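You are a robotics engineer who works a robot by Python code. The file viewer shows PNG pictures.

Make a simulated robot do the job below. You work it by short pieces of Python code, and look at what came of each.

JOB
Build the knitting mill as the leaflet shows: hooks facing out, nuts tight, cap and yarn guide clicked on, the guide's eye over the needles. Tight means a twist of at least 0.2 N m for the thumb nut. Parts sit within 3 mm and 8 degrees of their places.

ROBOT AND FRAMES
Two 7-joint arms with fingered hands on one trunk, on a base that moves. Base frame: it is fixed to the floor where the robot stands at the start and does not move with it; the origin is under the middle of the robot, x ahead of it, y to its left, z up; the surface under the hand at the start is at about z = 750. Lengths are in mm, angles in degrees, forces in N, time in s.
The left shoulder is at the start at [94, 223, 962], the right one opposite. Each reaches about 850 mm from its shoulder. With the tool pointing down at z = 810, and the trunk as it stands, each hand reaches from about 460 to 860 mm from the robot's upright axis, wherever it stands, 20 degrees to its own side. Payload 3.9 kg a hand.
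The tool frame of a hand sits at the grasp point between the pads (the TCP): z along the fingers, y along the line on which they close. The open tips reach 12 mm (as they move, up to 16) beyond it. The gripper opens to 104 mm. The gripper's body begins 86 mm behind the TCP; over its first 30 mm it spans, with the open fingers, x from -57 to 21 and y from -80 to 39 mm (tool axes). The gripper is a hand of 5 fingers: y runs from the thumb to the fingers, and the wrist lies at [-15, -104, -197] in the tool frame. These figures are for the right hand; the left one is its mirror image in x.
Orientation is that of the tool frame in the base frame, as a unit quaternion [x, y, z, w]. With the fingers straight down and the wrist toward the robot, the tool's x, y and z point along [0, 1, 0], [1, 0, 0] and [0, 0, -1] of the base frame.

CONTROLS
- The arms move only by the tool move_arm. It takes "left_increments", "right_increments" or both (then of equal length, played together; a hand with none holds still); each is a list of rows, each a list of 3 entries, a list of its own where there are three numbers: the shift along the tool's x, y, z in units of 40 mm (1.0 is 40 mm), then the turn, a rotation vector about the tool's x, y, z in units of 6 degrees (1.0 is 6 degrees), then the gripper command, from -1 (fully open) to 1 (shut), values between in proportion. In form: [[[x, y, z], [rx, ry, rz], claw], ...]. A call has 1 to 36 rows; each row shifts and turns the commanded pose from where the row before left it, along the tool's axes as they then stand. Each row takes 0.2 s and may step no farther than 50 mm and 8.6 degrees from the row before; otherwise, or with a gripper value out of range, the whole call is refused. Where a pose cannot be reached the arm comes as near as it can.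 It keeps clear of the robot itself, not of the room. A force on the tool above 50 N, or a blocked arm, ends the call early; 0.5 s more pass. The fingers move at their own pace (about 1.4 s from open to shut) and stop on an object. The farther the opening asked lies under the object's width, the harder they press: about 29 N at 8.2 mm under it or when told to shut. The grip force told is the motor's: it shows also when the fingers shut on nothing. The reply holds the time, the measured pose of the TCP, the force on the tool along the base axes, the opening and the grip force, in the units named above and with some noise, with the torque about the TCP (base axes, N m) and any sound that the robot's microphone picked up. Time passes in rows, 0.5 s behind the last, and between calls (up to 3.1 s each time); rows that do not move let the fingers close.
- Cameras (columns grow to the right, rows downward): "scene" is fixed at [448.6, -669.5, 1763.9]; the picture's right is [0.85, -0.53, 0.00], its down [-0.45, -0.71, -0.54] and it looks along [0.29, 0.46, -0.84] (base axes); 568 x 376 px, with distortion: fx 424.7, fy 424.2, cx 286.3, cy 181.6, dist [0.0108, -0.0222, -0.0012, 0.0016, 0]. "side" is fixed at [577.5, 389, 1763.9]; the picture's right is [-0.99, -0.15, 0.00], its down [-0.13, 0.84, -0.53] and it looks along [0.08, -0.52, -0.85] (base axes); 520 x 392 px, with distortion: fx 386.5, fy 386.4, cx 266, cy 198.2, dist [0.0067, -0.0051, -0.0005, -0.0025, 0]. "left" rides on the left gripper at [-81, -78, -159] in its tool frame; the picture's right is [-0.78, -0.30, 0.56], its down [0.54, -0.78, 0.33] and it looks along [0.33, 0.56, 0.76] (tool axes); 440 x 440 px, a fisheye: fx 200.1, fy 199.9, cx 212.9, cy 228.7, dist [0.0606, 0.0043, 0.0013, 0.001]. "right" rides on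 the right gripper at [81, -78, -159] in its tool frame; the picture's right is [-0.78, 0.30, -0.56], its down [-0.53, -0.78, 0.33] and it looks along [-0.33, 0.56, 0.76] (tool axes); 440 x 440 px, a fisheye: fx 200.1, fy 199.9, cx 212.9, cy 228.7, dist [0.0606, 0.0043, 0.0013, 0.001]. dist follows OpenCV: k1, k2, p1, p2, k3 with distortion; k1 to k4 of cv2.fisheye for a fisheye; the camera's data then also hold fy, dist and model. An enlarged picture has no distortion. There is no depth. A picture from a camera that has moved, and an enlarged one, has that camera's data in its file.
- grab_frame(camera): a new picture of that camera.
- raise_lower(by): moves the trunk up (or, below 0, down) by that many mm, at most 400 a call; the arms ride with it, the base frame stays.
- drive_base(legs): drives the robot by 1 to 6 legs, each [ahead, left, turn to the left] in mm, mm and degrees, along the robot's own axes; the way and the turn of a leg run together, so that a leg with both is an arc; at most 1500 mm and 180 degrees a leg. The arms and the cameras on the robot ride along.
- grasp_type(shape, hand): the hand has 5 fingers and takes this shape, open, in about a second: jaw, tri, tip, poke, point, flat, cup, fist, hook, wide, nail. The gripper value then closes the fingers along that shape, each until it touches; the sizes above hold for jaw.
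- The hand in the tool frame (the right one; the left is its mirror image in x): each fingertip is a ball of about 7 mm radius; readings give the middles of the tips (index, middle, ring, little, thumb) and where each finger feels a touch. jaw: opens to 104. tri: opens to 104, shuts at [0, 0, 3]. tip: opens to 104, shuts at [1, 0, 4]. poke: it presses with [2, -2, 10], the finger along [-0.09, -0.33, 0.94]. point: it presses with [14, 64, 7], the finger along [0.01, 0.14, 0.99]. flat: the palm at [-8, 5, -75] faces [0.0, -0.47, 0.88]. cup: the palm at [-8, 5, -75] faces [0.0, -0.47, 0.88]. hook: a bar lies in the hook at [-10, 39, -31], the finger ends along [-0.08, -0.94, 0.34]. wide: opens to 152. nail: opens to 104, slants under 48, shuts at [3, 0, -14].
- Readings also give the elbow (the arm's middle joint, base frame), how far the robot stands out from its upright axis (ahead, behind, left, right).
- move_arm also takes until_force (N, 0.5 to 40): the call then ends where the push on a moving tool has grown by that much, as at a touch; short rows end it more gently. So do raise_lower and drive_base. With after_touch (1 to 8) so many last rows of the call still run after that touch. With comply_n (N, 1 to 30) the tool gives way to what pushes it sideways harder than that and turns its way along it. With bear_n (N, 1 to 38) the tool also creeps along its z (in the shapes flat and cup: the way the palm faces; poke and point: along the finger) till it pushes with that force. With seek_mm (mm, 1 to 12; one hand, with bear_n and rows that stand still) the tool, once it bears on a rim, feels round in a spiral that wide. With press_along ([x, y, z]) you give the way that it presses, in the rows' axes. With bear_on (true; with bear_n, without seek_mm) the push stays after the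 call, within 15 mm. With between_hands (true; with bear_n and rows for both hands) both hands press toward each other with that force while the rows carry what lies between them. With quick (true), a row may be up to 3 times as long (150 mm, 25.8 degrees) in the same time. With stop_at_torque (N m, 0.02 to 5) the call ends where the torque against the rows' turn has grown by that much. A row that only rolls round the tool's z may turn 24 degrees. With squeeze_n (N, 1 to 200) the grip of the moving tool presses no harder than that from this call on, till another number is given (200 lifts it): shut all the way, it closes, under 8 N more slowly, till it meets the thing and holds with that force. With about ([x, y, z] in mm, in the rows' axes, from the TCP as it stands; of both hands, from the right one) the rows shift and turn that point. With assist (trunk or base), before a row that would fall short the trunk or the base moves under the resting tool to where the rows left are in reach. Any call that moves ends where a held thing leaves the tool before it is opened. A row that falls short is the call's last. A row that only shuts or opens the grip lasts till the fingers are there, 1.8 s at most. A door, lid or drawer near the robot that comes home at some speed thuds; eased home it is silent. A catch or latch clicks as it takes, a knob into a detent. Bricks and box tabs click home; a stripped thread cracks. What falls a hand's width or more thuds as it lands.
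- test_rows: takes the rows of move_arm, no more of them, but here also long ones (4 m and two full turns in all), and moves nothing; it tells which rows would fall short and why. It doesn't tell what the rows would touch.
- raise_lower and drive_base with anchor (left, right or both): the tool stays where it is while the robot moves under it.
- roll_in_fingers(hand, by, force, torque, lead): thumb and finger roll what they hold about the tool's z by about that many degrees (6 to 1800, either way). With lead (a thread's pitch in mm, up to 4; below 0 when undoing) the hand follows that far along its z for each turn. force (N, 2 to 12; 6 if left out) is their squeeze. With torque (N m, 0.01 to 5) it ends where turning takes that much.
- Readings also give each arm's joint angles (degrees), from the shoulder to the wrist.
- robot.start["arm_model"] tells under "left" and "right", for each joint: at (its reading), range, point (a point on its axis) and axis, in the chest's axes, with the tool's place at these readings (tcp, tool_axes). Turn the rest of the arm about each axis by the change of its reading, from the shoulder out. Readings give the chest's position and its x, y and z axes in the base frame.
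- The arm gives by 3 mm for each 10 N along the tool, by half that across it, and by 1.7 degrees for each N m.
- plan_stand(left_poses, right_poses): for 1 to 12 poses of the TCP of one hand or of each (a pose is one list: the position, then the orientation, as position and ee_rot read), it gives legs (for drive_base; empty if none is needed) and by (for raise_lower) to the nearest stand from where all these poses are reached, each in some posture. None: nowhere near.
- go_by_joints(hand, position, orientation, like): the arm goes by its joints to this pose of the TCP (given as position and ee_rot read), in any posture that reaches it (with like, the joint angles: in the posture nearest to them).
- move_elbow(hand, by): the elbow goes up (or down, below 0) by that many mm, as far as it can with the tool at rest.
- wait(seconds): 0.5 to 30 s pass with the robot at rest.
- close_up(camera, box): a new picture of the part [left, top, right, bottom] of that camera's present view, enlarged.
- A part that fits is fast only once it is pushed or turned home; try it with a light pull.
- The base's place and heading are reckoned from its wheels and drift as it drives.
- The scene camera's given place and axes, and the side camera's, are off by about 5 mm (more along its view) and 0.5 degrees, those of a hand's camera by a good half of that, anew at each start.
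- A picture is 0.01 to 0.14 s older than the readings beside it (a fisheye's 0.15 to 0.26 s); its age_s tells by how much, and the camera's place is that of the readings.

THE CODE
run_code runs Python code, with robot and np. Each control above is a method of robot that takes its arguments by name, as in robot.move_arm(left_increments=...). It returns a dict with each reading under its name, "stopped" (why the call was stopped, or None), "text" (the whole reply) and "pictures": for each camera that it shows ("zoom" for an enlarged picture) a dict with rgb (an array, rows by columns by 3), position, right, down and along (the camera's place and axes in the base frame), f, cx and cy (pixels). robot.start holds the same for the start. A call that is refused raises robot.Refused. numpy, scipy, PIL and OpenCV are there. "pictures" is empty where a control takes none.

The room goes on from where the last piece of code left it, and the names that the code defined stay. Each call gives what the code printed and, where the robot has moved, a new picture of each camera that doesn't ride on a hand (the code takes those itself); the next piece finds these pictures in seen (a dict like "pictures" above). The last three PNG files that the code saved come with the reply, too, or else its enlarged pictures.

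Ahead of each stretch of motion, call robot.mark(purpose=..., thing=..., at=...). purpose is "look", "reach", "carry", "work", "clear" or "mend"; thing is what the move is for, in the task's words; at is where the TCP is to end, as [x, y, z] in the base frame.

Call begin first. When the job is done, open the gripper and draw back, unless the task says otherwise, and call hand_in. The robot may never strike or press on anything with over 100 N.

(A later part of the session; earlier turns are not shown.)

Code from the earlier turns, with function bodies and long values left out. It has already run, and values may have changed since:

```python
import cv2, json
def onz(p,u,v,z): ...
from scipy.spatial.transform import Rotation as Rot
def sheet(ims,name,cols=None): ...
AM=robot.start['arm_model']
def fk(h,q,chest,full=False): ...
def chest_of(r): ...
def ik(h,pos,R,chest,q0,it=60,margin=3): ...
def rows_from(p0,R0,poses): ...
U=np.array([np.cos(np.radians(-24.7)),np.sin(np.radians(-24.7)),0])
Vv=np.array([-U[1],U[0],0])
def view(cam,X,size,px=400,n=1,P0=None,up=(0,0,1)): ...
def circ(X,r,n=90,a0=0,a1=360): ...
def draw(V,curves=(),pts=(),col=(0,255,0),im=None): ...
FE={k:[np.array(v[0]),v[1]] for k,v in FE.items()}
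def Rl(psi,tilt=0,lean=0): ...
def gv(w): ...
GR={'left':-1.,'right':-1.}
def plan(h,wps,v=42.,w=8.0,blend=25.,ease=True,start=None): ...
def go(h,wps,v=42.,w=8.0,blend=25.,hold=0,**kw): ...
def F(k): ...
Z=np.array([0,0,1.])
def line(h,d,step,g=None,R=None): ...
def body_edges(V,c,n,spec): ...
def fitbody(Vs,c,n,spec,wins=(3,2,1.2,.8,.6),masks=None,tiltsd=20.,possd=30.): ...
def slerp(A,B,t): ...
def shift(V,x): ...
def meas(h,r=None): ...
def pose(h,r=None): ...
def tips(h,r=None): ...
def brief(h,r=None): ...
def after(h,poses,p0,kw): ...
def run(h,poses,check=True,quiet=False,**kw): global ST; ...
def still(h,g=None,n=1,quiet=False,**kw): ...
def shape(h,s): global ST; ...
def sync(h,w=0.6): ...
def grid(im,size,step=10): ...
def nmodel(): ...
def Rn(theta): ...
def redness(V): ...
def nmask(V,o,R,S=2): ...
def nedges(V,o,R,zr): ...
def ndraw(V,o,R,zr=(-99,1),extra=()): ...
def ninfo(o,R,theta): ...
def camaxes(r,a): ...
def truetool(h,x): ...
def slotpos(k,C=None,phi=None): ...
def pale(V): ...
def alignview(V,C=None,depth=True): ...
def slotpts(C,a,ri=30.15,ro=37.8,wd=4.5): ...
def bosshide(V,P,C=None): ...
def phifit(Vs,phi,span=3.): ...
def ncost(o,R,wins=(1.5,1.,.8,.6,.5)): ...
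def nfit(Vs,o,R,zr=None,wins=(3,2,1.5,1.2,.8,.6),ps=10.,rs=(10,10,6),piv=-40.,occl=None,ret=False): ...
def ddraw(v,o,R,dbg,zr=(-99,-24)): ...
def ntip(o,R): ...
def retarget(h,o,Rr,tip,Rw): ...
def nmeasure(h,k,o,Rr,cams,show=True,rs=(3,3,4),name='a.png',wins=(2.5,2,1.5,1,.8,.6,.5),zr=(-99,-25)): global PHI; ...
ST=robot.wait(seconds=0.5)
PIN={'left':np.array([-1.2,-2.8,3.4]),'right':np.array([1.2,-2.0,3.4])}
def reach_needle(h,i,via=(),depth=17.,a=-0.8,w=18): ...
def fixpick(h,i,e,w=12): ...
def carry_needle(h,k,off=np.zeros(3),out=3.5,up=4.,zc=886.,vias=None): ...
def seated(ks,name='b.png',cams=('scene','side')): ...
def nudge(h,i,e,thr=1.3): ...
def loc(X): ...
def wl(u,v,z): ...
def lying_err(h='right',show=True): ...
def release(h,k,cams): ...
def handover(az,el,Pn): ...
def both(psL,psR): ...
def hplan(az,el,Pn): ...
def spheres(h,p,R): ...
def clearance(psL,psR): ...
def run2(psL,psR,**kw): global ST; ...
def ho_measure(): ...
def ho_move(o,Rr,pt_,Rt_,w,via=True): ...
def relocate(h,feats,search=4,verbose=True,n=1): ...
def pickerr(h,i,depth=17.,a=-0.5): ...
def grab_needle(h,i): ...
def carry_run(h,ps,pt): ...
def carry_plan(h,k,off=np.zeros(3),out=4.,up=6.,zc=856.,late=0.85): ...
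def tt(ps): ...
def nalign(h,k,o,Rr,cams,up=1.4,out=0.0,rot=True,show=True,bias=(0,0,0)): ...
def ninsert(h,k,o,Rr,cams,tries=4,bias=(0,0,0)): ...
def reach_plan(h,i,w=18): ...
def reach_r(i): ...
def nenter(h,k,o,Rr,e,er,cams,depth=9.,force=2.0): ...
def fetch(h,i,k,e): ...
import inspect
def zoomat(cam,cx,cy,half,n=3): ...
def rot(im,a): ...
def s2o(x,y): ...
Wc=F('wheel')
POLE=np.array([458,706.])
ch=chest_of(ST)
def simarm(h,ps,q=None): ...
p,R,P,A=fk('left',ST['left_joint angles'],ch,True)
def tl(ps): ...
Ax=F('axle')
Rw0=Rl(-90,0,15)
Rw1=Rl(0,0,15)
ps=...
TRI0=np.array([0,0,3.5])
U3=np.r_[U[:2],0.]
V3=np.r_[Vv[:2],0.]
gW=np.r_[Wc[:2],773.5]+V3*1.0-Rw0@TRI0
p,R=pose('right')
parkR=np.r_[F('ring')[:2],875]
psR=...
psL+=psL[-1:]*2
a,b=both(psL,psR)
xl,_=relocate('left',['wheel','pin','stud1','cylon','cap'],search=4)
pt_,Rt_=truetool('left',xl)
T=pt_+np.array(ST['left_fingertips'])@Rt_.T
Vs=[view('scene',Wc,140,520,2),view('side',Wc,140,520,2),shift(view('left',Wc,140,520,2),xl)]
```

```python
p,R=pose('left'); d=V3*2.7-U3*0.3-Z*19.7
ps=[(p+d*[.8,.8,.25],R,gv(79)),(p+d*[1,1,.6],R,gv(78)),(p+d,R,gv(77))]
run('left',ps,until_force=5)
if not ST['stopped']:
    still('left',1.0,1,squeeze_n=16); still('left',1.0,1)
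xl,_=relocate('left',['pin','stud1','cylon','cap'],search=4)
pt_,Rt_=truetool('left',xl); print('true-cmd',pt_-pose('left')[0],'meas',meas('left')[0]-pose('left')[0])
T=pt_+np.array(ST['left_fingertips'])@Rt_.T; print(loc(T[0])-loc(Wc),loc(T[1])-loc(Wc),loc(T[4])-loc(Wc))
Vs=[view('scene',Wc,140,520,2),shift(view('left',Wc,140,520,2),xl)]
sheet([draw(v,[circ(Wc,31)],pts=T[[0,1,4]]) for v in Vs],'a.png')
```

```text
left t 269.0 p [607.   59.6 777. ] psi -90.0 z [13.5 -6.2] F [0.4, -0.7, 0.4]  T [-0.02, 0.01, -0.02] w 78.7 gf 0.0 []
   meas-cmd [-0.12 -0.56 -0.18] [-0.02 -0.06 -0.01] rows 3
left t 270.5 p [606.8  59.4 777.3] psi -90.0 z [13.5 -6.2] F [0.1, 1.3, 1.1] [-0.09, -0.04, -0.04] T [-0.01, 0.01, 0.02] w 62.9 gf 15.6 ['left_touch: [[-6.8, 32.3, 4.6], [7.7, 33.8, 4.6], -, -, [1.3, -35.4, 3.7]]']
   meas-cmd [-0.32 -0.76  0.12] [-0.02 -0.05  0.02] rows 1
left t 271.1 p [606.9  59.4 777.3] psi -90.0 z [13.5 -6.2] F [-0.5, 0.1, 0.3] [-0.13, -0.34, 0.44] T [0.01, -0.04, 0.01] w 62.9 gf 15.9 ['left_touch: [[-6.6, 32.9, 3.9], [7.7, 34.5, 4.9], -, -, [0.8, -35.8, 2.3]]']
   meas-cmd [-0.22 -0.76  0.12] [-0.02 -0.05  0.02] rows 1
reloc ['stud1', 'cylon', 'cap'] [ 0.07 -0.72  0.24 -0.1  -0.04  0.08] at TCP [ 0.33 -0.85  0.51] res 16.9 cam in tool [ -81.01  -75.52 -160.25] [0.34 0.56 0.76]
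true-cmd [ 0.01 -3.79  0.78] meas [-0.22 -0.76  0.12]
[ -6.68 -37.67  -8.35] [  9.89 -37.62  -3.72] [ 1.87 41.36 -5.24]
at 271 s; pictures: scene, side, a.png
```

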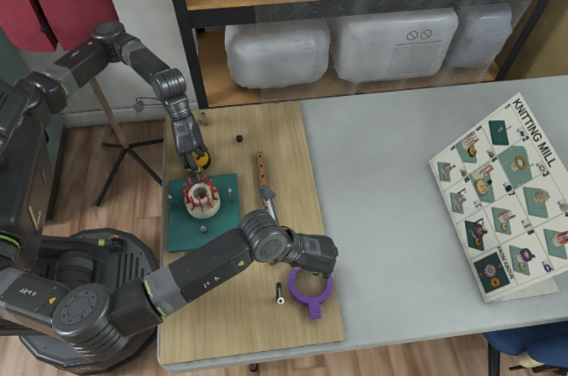

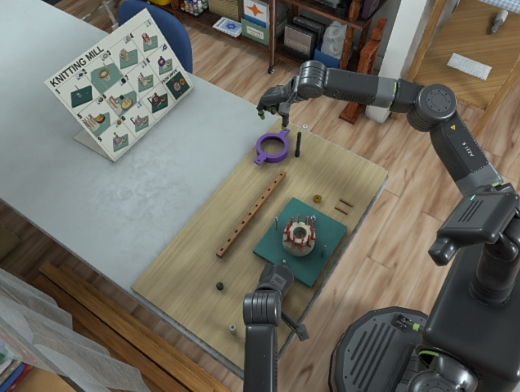

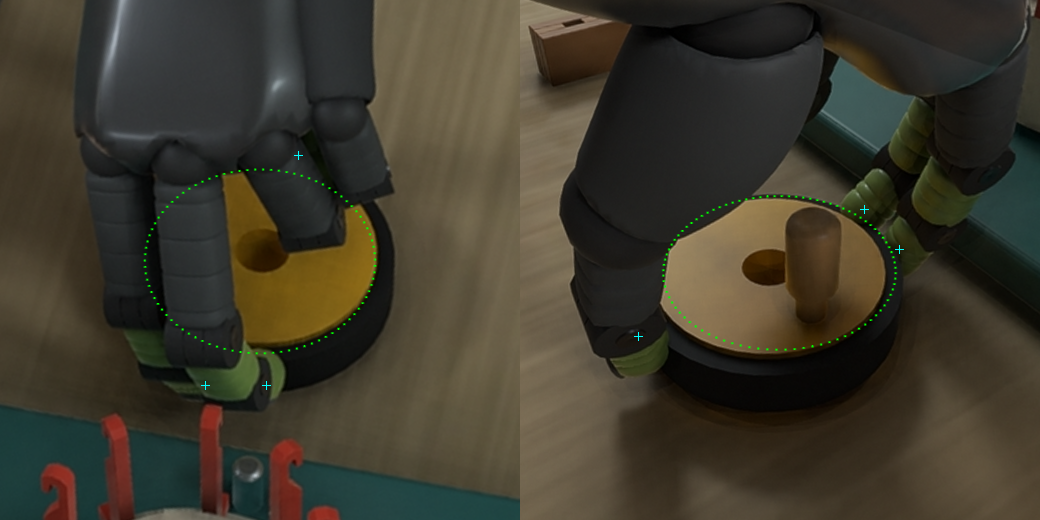

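```python
WS=[(31,0,'all'),(7.3,0,'all')]
def yellow(V,dil=9):
    a=V['rgb'].astype(int); m=((a[...,0]-a[...,2])>45)&(a[...,0]>70)
    return cv2.dilate(m.astype(np.uint8),np.ones((dil,dil),np.uint8))>0
def wheel_inhand(guess,n0=Z,tiltsd=3.):
    V=view('left',guess,100,640,2); pt_,Rt_=truetool('left',np.zeros(6))
    best=None
    for d in [(0,0,0),(2,0,0),(-2,0,0),(0,2,0),(0,-2,0),(0,4,0),(0,-4,0)]:
        o_=fitbody([V],guess+np.array(d),n0,WS,wins=(3,2,1.2,.8,.6,.5),tiltsd=tiltsd,possd=10)
        if best is None or o_[2]>best[2]: best=o_
    c,n,q=best
    return Rt_.T@(c-pt_),Rt_.T@n,q,draw(V,[body_edges(V,c,n,WS)[0][::2]]),c,n
ct,nt,q,im,c,n=wheel_inhand(Wc+V3*5)
print(ct,nt,q,c,np.degrees(n[:2])); 
v=view('scene',Wc,100,640,2); c2,n2,q2=fitbody([v],Wc+V3*2.5,Z,WS,tiltsd=.01,possd=3); print(c2,q2)
sheet([im,draw(v,[body_edges(v,c2,n2,WS)[0][::2]])],'a.png')
```

```text
[ 1.08 -2.33 -1.44] [ 0.26 -0.   -0.97] 0.6529180398961972 [608.37  59.07 779.12] [0.11 0.29]
[607.91  59.02 780.52] 0.4673735815595123
at 271 s; pictures: a.png
```

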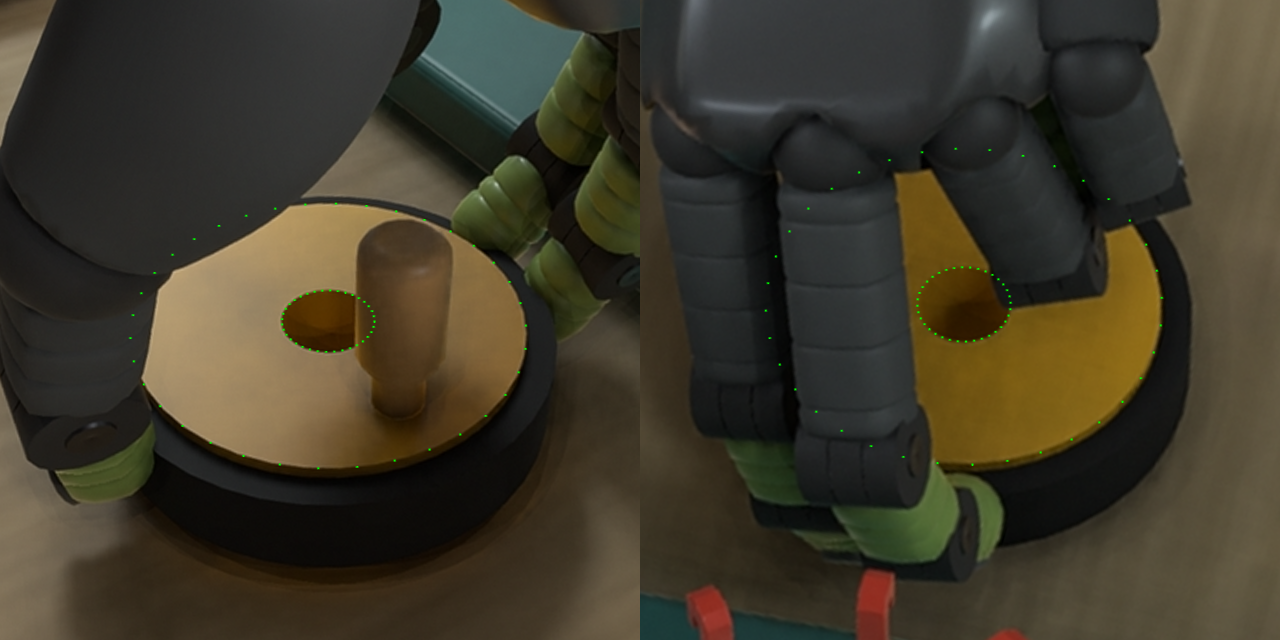

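```python
V=view('left',Wc+V3*5,100,640,2); hb=onz(V,398,405,c[2]); ha=np.degrees(np.arctan2(*(loc(hb)-loc(c))[[1,0]])); print('handle',loc(hb)-loc(c),ha)
dpsi=(-90-ha)%360; print(dpsi)
dpsi=float(np.clip(dpsi,84,96))
p,R=pose('left'); Rm=lambda t:Rot.from_rotvec(Z*np.radians(dpsi*t)).as_matrix()@R
R1=Rm(1); top=np.r_[Ax[:2],Ax[2]+20+4]-V3*4.5
pt=top-R1@ct+np.array([0.5,1.5,0]); lp=loc(p); lt=loc(pt); print(lp,lt)
ps=line('left',[0,0,12],6)
wp=[(wl(lp[0],lp[1]-3,850),Rm(.12),None),(wl(lp[0]+2,118,900),Rm(.3),None),(wl(lp[0]+6,60,908),Rm(.5),None),(wl(lt[0],-55,908),Rm(.92),None),(wl(lt[0],lt[1]-6,895),R1,None),(wl(lt[0],lt[1]-3,850),R1,None),(pt,R1,None)]
ps+=plan('left',wp,v=36,w=8,blend=20,start=ps[-1][:2]); ps+=ps[-1:]*2
for q_ in ps: print(loc(q_[0]+q_[1]@ct).round(),end=' ')
cl=clearance(ps,[(*pose('right'),0)]*len(ps)); print(len(ps),cl.min(),tl(ps))
```

```text
handle [-21.4    1.54   0.  ] 175.89432194680816
94.10567805319181
[495.18 154.36 777.18] [511.44 -83.66 829.61]
[496. 157. 785.] [496. 157. 791.] [496. 155. 817.] [495. 153. 850.] [496. 139. 874.] [497. 124. 896.] [498. 102. 904.] [499.  77. 908.] [501.  54. 910.] [502.  31. 910.] [504.   9. 910.] [506. -15. 910.] [508. -38. 910.] [509. -63. 906.] [509. -88. 889.] [509. -86. 856.] [509. -83. 831.] [509. -83. 831.] [509. -83. 831.] 19 125.0 every row is in reach
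at 271 s; pictures: scene, side, 3472_zoom.png, 3473_zoom.png
```

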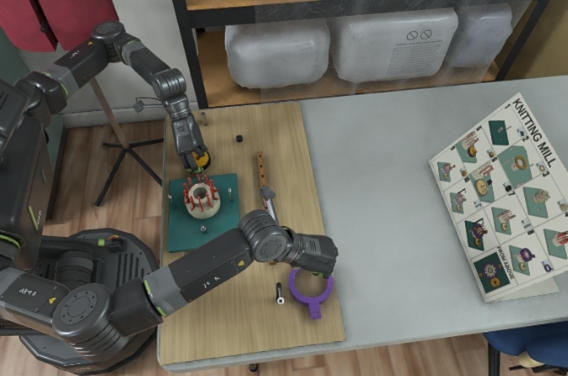

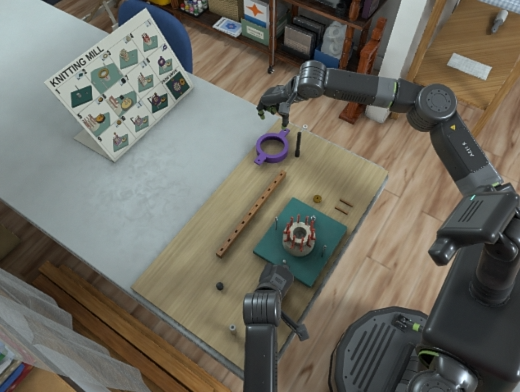

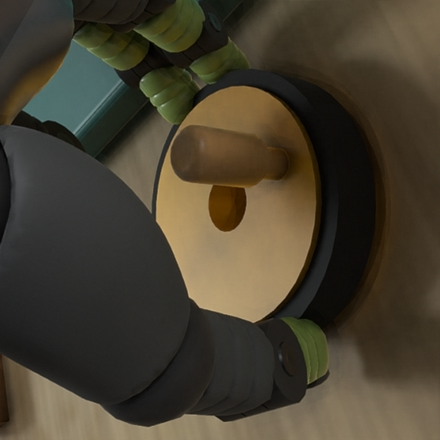

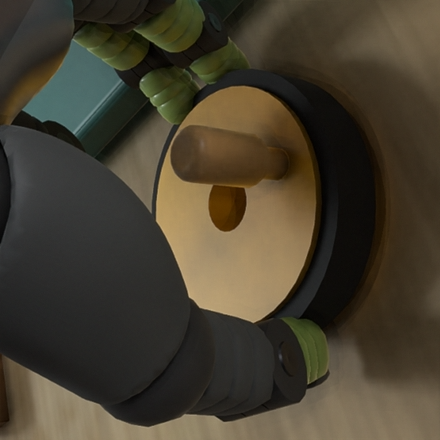

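```python
ps=line('left',[0,0,12],6)
wp=[(wl(lp[0],lp[1]-3,850),Rm(.12),None),(wl(lp[0]+2,118,900),Rm(.3),None),(wl(lp[0]+6,60,908),Rm(.5),None),(wl(lt[0],-66,910),Rm(.94),None),(wl(lt[0],lt[1]-9,902),R1,None),(wl(lt[0],lt[1]-4,850),R1,None),(pt-V3*1,R1,None)]
ps+=plan('left',wp,v=33,w=8,blend=20,start=ps[-1][:2]); ps+=ps[-1:]*2
print([tuple(loc(q_[0]+q_[1]@ct).round()[1:]) for q_ in ps[-9:]])
robot.mark(purpose='carry',thing='crank wheel',at=(pt-Z*33+V3*4).tolist())
run('left',ps)
print(ST['left_fingertips'])
p,R=pose('left'); g=p+R@ct
xl,_=relocate('left',['stud1','cylon','nutR','ring','rh1'],search=4)
pt_,Rt_=truetool('left',xl); print('true-cmd',pt_-p); g=pt_+Rt_@ct
Vs=[view('scene',g-Z*15,130,560,2),view('side',g-Z*15,130,560,2),shift(view('left',g-Z*15,130,560,2),xl)]
print(loc(g)-loc(Ax))
sheet([draw(v,[circ(g,31),circ(g,7.3,30),circ(Ax,4,16),circ(np.r_[Ax[:2],778],7,24)]) for v in Vs],'a.png')
```

```text
[(np.float64(-8.0), np.float64(911.0)), (np.float64(-31.0), np.float64(911.0)), (np.float64(-55.0), np.float64(912.0)), (np.float64(-83.0), np.float64(906.0)), (np.float64(-90.0), np.float64(883.0)), (np.float64(-87.0), np.float64(852.0)), (np.float64(-84.0), np.float64(831.0)), (np.float64(-84.0), np.float64(831.0)), (np.float64(-84.0), np.float64(831.0))]
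left t 276.0 p [ 520.9 -165.   829.5] psi 3.9 z [ 5.5 13.9] F [-0.1, 0.2, -0.7] [0.13, -0.04, -0.84] T [-0.01, -0.04, -0.01] w 62.9 gf 15.8 ['left_touch: [[-7.6, 33.0, 4.1], [7.5, 32.5, 3.5], -, -, [0.9, -36.3, 2.6]]']
   meas-cmd [-1.11 -1.2  -0.11] [-0.   -0.22 -0.23] rows 20
[[-9.1, 37.4, 4.8], [8.7, 37.9, 3.9], [25.1, -3.7, -65.1], [36.1, -5.5, -70.9], [0.8, -41.1, 3.1]]
reloc ['nutR', 'ring', 'rh1'] [ 2.96  1.49  0.2   0.15 -0.02  0.09] at TCP [2.85 2.04 0.47] res 0.2 cam in tool [ -83.21  -79.81 -160.7 ] [0.33 0.56 0.76]
true-cmd [1.71 0.67 0.79]
[ 1.1  -2.61 24.79]
at 276 s; pictures: scene, side, a.png
```

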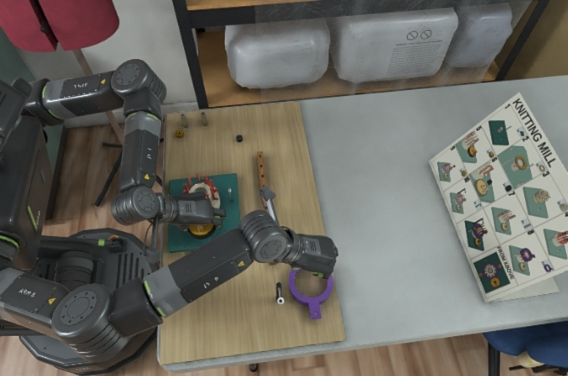

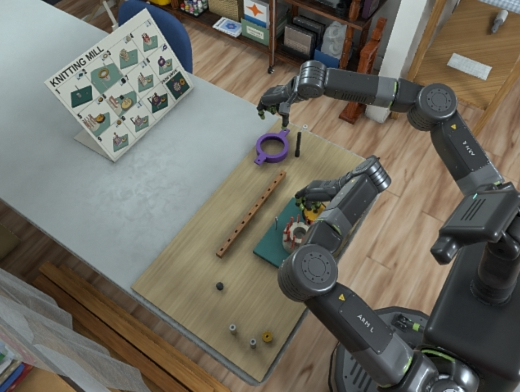

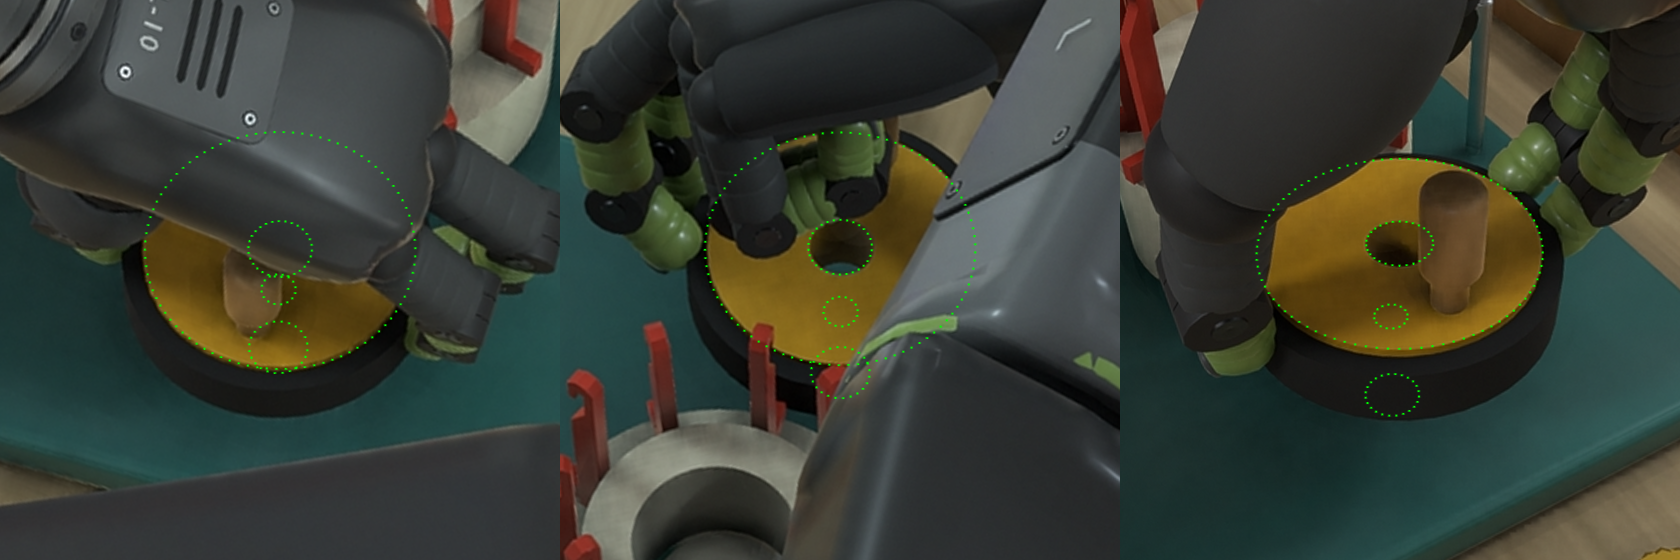

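```python
def wheel_fit(g,show='a.png',tiltsd=3.):
    xl,_=relocate('left',['stud1','cylon','nutR','ring','rh1'],search=4,verbose=False)
    Vs=[view('scene',g,100,600,2),view('side',g,100,600,2),shift(view('left',g,100,600,2),xl)]
    Ms=[yellow(v,7) for v in Vs]
    c,n,q=fitbody(Vs,g,Z,WS,wins=(2,1.2,.8,.6,.5),masks=Ms,tiltsd=tiltsd,possd=10)
    print('all',loc(c)-loc(Ax),'tilt(u,v)',np.degrees([n@U3,n@V3]),round(q,2))
    c2,n2,q=fitbody(Vs[:2],c,n,WS,wins=(1.2,.8,.6,.5),masks=Ms[:2],tiltsd=tiltsd,possd=10); print('fixed',loc(c2)-loc(Ax),np.degrees([n2@U3,n2@V3]),round(q,2))
    c3,n3,q=fitbody(Vs[2:],c,n,WS,wins=(1.2,.8,.6,.5),masks=Ms[2:],tiltsd=tiltsd,possd=10); print('left',loc(c3)-loc(Ax),np.degrees([n3@U3,n3@V3]),round(q,2))
    sheet([draw(v,[body_edges(v,c,n,WS)[0]]) for v in Vs],show); return c,n,c2,n2
c,n,c2,n2=wheel_fit(g)
```

```text
all [ 0.78 -2.8  24.98] tilt(u,v) [-0.08 -0.41] 0.35
fixed [ 0.81 -3.03 24.52] [-0.52 -0.52] 0.29
left [ 0.98 -2.5  24.67] [-0.22 -0.45] 0.57
at 276 s; pictures: a.png
```

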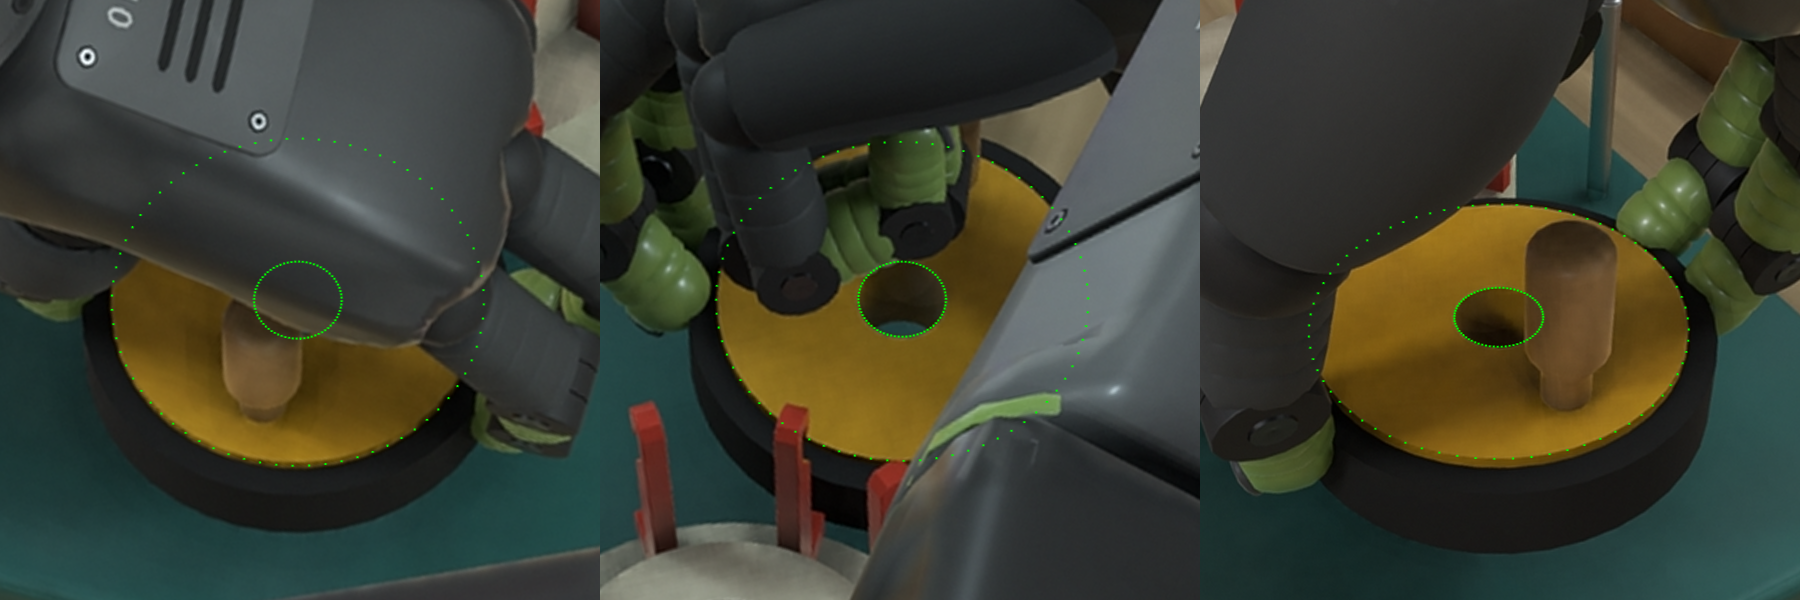

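```python
p,R=pose('left')
path=[(-.6,1.0,3),(-.8,1.4,7),(-.8,1.8,10),(-.8,2.6,12),(-.8,2.85,14),(-.8,2.85,16.5),(-.8,2.85,20),(-.8,2.85,24.5),(-.8,2.85,29),(-.8,2.85,32),(-.8,2.85,34),(-.8,2.85,35.5)]
ps=[(p+U3*a+V3*b-Z*d,R,1.) for a,b,d in path]
run('left',ps,until_force=4)
print('dz',(pose('left')[0]-p)[2])
g=c+pose('left')[0]-p
c,n,c2,n2=wheel_fit(g)
```

```text
left t 278.8 p [ 521.7 -162.4  795.7] psi 3.9 z [ 5.3 13.9] F [0.4, 0.2, 0.1]  T [-0.01, 0.03, -0.02] w 62.9 gf 15.8 ['left_touch: [[-6.9, 32.5, 3.6], [7.8, 34.0, 4.5], -, -, [0.7, -36.2, 2.3]]']
   meas-cmd [-0.77 -1.53  1.59] [ 0.03 -0.06 -0.2 ] rows 12
dz -35.5
all [ -0.51  -1.46 -10.73] tilt(u,v) [-0.97 -0.02] 0.05
fixed [ 0.55 -0.26 -9.92] [-0.6  -0.12] 0.13
left [ -0.17  -0.25 -12.47] [-1.53  0.57] 0.21
at 279 s; pictures: scene, side, a.png
```

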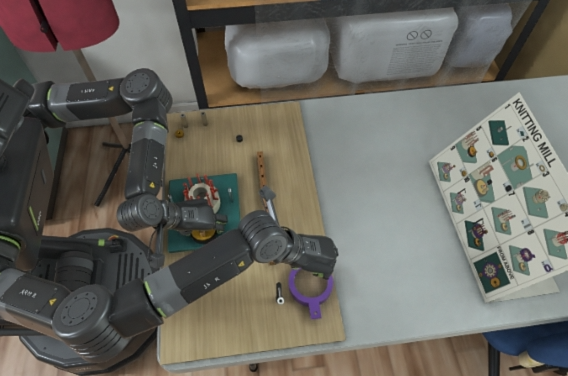

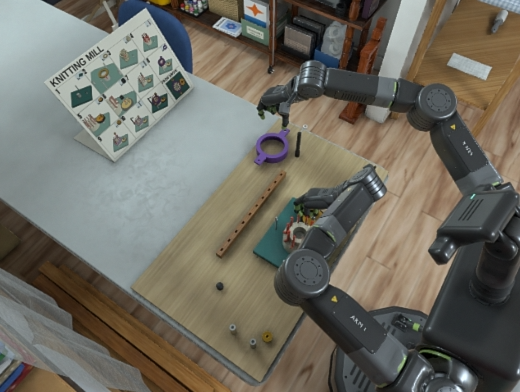

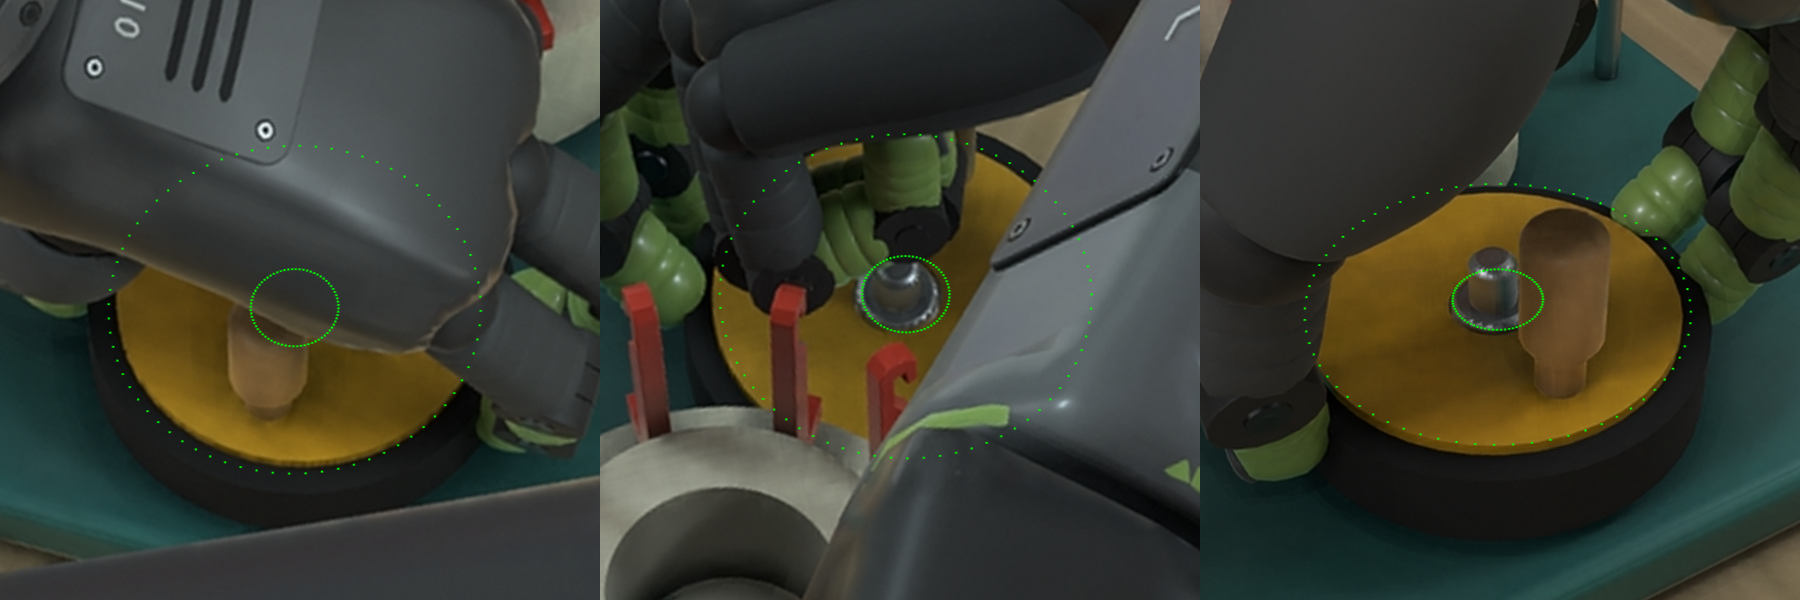

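```python
p,R=pose('left'); robot.mark(purpose='clear',thing='crank wheel',at=(p+Z*110).tolist())
run('left',[(p,R,gv(84))]*2,check=False)
assert ST['left_finger_force']<1.5
Cp=F('cap'); Rc=Rl(0,0,15); print(PIN)
gC=np.r_[Cp[:2],760.2+9.3]-Rc@PIN['left']
lp=loc(p)
ps=[(p+Z*10,R,gv(84))]
ps+=plan('left',[(wl(lp[0],lp[1]-3,900),Rc,gv(84)),(wl(lp[0]+25,-20,912),Rc,gv(84)),(wl(570,90,905),Rc,gv(84)),(gC+Z*62,Rc,gv(90))],v=44,w=8,blend=25,start=ps[0][:2])
print([tuple(loc(q_[0]).round().tolist()) for q_ in ps]); print(min(np.linalg.norm(el[:2]-POLE) for q,e,el in simarm('left',ps)))
robot.mark(purpose='reach',thing='cap',at=gC.tolist())
run('left',ps)
shape('left','tip')
go('left',[(gC+Z*17,Rc,gv(34))],v=14,blend=8,hold=2)
print(ST['left_fingertips'],np.linalg.norm(np.array(ST['left_elbow'][:2])-POLE))
FE['wheel_old']=FE['wheel']; 
v1=view('scene',Ax,110,520,2); v2=view('side',Ax,110,520,2); c,n,q=fitbody([v1,v2],Ax-Z*9,Z,WS[:1],wins=(2,1.2,.8,.6,.5)); print('wheel',loc(c),np.degrees(n[:2]),q)
FE['wheel']=[c,[(31,0,'all')]]
xl,_=relocate('left',['cap','sp1','sp2','ring'],search=4)
pt_,Rt_=truetool('left',xl); print('true-cmd',pt_-pose('left')[0],'meas',meas('left')[0]-pose('left')[0])
T=pt_+np.array(ST['left_fingertips'])@Rt_.T; print(loc(T[0])-loc(Cp),loc(T[4])-loc(Cp))
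Vs=[view('scene',Cp+Z*5,80,520,2),view('side',Cp+Z*5,80,520,2),shift(view('left',Cp+Z*5,80,520,2),xl)]
sheet([draw(v,[circ(Cp,9.4,30)],pts=T[[0,4]]) for v in Vs]+[draw(v,[circ(c,31)]) for v in (v1,v2)],'a.png',3)
```

```text
left t 280.6 p [ 521.6 -162.7  795.2] psi 3.9 z [ 5.5 13.9] F [0.3, 0.2, -0.1] [0.15, -0.11, 0.47] T [0.01, 0.01, 0.0] w 84.8 gf 0.0 []
   meas-cmd [-0.87 -1.83  1.09] [-0.   -0.22 -0.23] rows 2
{'left': array([-1.2, -2.8,  3.4]), 'right': array([ 1. , -0.4,  3.6])}
[(511.0, -82.0, 804.0), (511.0, -83.0, 834.0), (511.0, -84.0, 877.0), (517.0, -68.0, 903.0), (531.0, -31.0, 910.0), (545.0, 10.0, 910.0), (557.0, 50.0, 908.0), (570.0, 91.0, 903.0), (584.0, 125.0, 886.0), (598.0, 160.0, 868.0), (612.0, 196.0, 848.0), (622.0, 220.0, 835.0)]
355.43355426447795
left t 284.2 p [748.3  63.9 834. ] psi -0.0 z [ 6.3 13.5] F [-0.3, 0.2, 0.3]  T [0.01, 0.06, 0.01] w 90.0 gf 0.1 []
   meas-cmd [-1.83 -3.   -1.09] [ 0.02 -0.13 -0.02] rows 12
left t 287.0 p [749.6  64.3 792.4] psi -0.0 z [ 6.3 13.5] F [-0.4, 0.3, 0.6] [0.2, 0.19, -0.29] T [0.02, 0.01, -0.01] w 34.6 gf 0.0 []
   meas-cmd [-0.53 -2.6   2.31] [ 0.02 -0.13 -0.02] rows 6
[[0.1, 23.3, 3.5], [8.5, -3.7, -46.7], [25.5, -6.8, -55.5], [35.5, -9.9, -61.8], [-0.1, -24.9, 3.6]] 354.40018340853044
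wheel [509.12 -79.9  798.4 ] [ 0.17 -0.39] 0.5734930575950562
reloc ['cap', 'sp2'] [ 0.62  0.95 -0.14  0.07 -0.   -0.05] at TCP [ 0.69  1.   -0.04] res 0.1 cam in tool [ -83.51  -77.95 -163.7 ] [0.34 0.56 0.76]
true-cmd [ 0.24 -1.62  2.92] meas [-0.53 -2.6   2.31]
[27.   -0.09 16.07] [-21.2   -0.23  15.8 ]
at 287 s; pictures: scene, side, a.png
```

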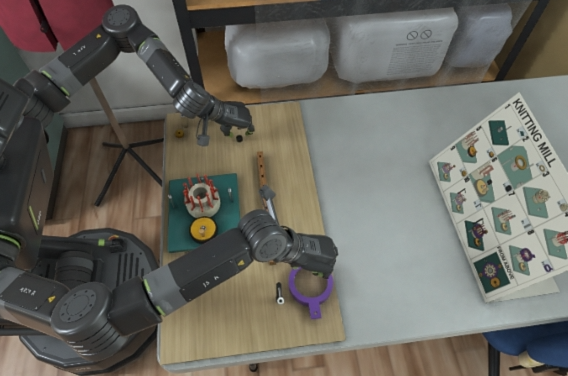

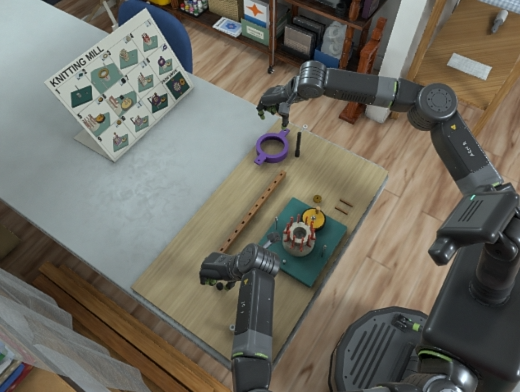

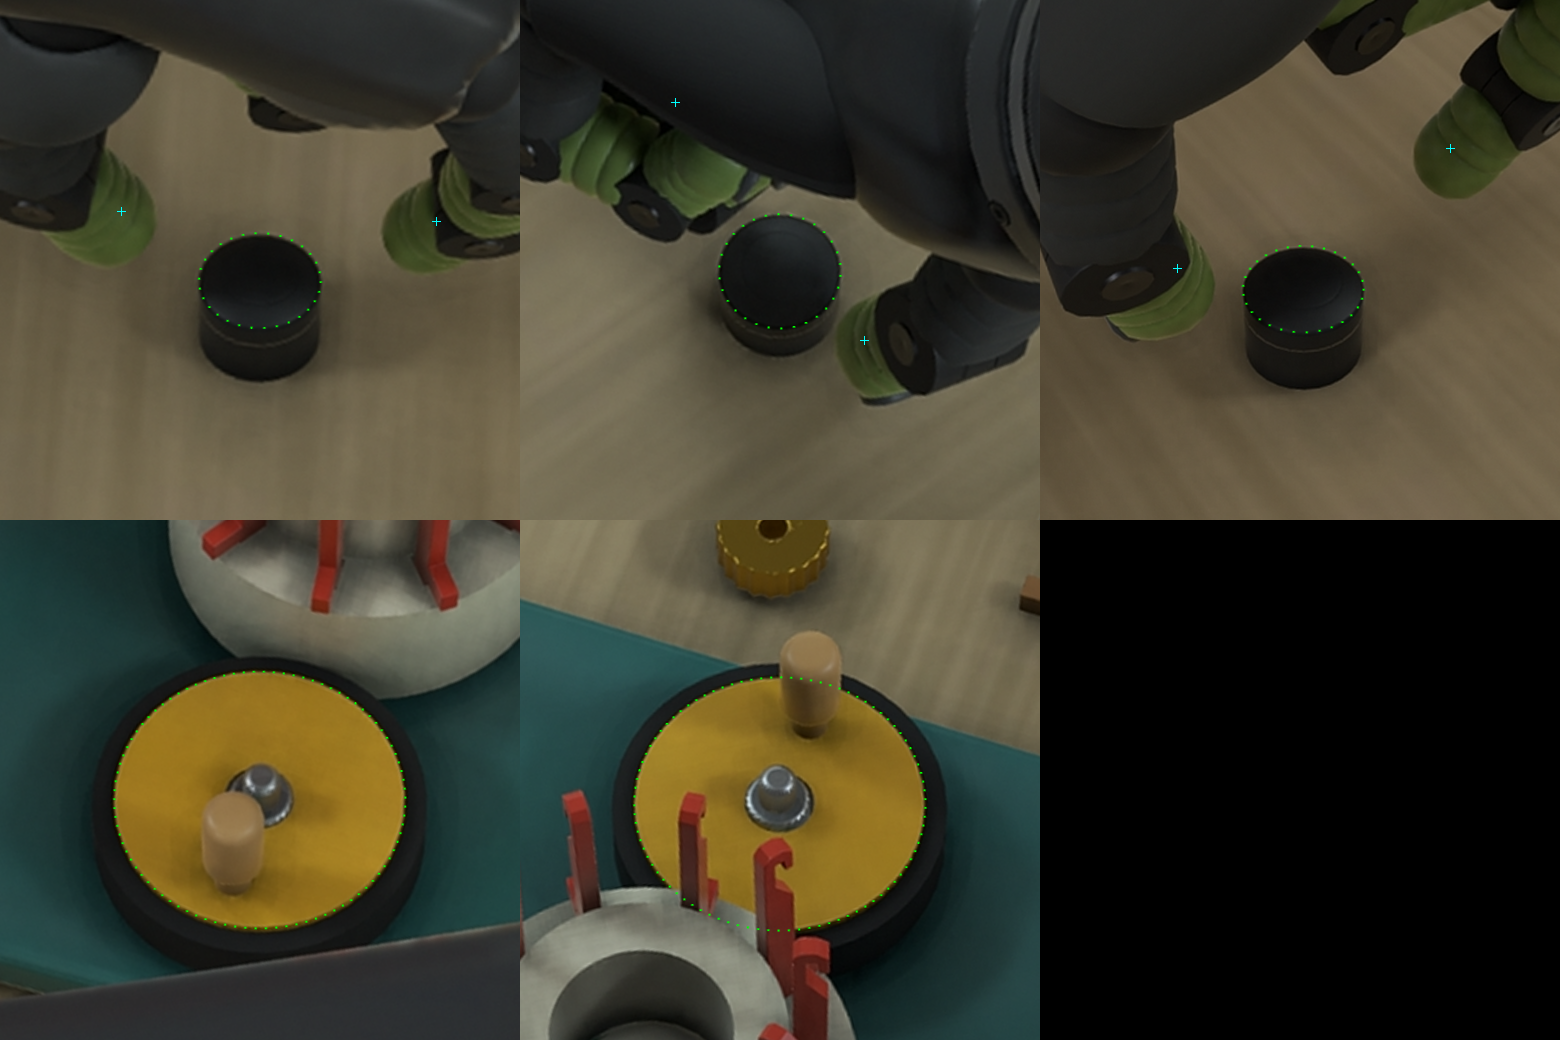

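```python
p,R=pose('left'); d=-U3*1.6-Z*20.0
ps=[(p+d*[.8,.8,.4],R,gv(32)),(p+d*[1,1,.8],R,gv(30)),(p+d,R,gv(28)),(p+d,R,gv(28))]
run('left',ps,until_force=4)
xl,_=relocate('left',['cap','sp1','sp2','ring'],search=4)
pt_,Rt_=truetool('left',xl); print('true-cmd',pt_-pose('left')[0],'meas',meas('left')[0]-pose('left')[0])
T=pt_+np.array(ST['left_fingertips'])@Rt_.T; print(loc(T[0])-loc(Cp),loc(T[4])-loc(Cp))
Vs=[view('scene',Cp-Z*4,60,520,2),view('side',Cp-Z*4,60,520,2),shift(view('left',Cp-Z*4,60,520,2),xl)]
sheet([draw(v,[circ(Cp,9.4,30)],pts=T[[0,4]]) for v in Vs],'a.png',3)
```

```text
left t 288.5 p [747.4  66.1 770.9] psi -0.0 z [ 6.3 13.5] F [0.9, -0.2, 0.1]  T [-0.02, 0.0, 0.0] w 26.6 gf 0.0 ['left_touch: [[-2.6, 22.2, 12.2], -, -, -, -]']
   meas-cmd [-1.27 -1.47  0.81] [ 0.02 -0.13 -0.02] rows 4
reloc ['cap', 'sp2'] [ 0.12  0.02  1.63  0.08 -0.06  0.01] at TCP [0.26 0.22 1.88] res 0.1 cam in tool [ -83.35  -77.76 -161.69] [0.34 0.56 0.76]
true-cmd [ 0.4  -1.75  3.12] meas [-1.27 -1.47  0.81]
[23.1  -0.24 -3.64] [-19.29  -0.51  -4.39]
at 289 s; pictures: scene, side, a.png
```

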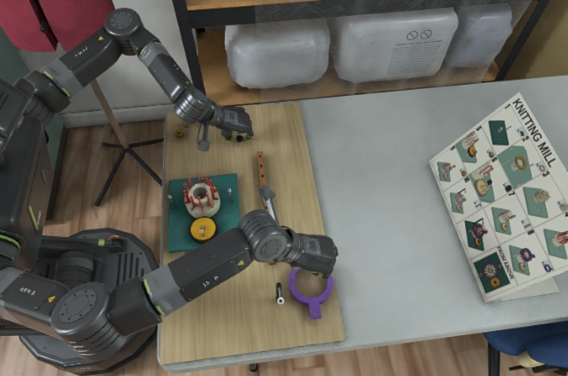

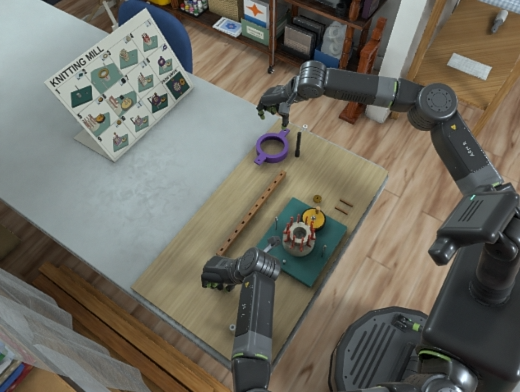

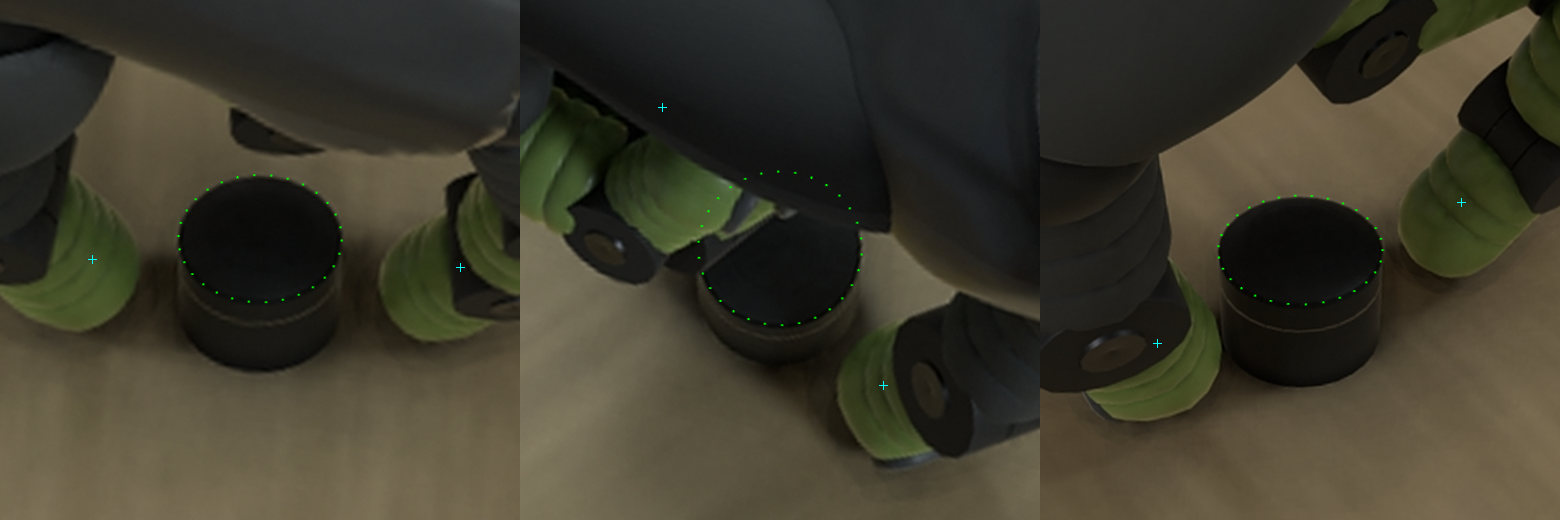

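```python
p,R=pose('left')
run('left',[(p+Z*1.0-U3*.3,R,gv(24))],check=False,quiet=True)
still('left',1.0,1,squeeze_n=20); still('left',1.0,1)
print(ST['left_fingertips'])
CS=[(9.4,-0.5,'all'),(9.0,-13.4,'near')]
xl,_=relocate('left',['sp1','sp2','ring'],search=4)
Vs=[view('scene',Cp-Z*4,60,520,3),view('side',Cp-Z*4,60,520,3),view('left',Cp-Z*4,60,520,3)]
c0,n0,q=fitbody(Vs[:1],Cp,Z,CS,wins=(2,1.2,.8,.6,.5),tiltsd=.01,possd=1); print('scene',c0-Cp,q)
best=max([fitbody(Vs[2:],Cp+np.array(d),Z,CS,wins=(2,1.2,.8,.6,.5),tiltsd=1,possd=2) for d in [(0,0,0),(0,0,-2),(-1.5,0,-1),(0,1.5,-1),(0,-1.5,-1)]],key=lambda o_:o_[2]); c,n,q=best
pt_,Rt_=truetool('left',np.zeros(6)); ct=Rt_.T@(c-pt_); nt=Rt_.T@n; print(c-Cp,np.degrees(n[:2]),q,ct,nt)
sheet([draw(Vs[0],[body_edges(Vs[0],c0,n0,CS)[0][::2]]),Vs[1],draw(Vs[2],[body_edges(Vs[2],c,n,CS)[0][::2]])],'a.png',3)
```

```text
left t 290.8 p [747.2  65.3 773.4] psi -0.0 z [ 6.3 13.5] F [0.3, -0.1, -0.5] [0.02, 0.03, 0.3] T [0.0, -0.01, -0.02] w 0.0 gf 5.0 ['stopped in row 1 (left hand): the held thing left the tool; the commanded pose is now the measured one']
   meas-cmd [0. 0. 0.] [0. 0. 0.] rows 1
left t 291.6 p [747.3  65.2 773.4] psi -0.0 z [ 6.3 13.5] F [0.4, 0.5, -0.5] [-0.33, 0.14, -0.2] T [-0.01, 0.0, -0.01] w 0.0 gf 19.8 []
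   meas-cmd [ 0.1 -0.1  0. ] [0. 0. 0.] rows 1
[[-1.8, 2.7, 3.8], [8.7, -2.4, -52.0], [25.2, -5.8, -59.8], [36.3, -7.6, -66.2], [2.8, -3.8, 2.8]]
reloc ['sp2'] [ 1.1  -0.14  0.36  0.03 -0.05 -0.09] at TCP [ 1.33 -0.27  0.51] res 0.1 cam in tool [ -80.59  -78.59 -159.5 ] [0.33 0.56 0.76]
scene [-0.38  0.15 -0.01] 0.17729618494570415
[ 0.42 -2.04 -1.05] [-0.   -0.03] 0.20651984351162847 [-0.64  0.64  0.04] [ 0.26  0.   -0.97]
at 294 s; pictures: scene, side, a.png
```

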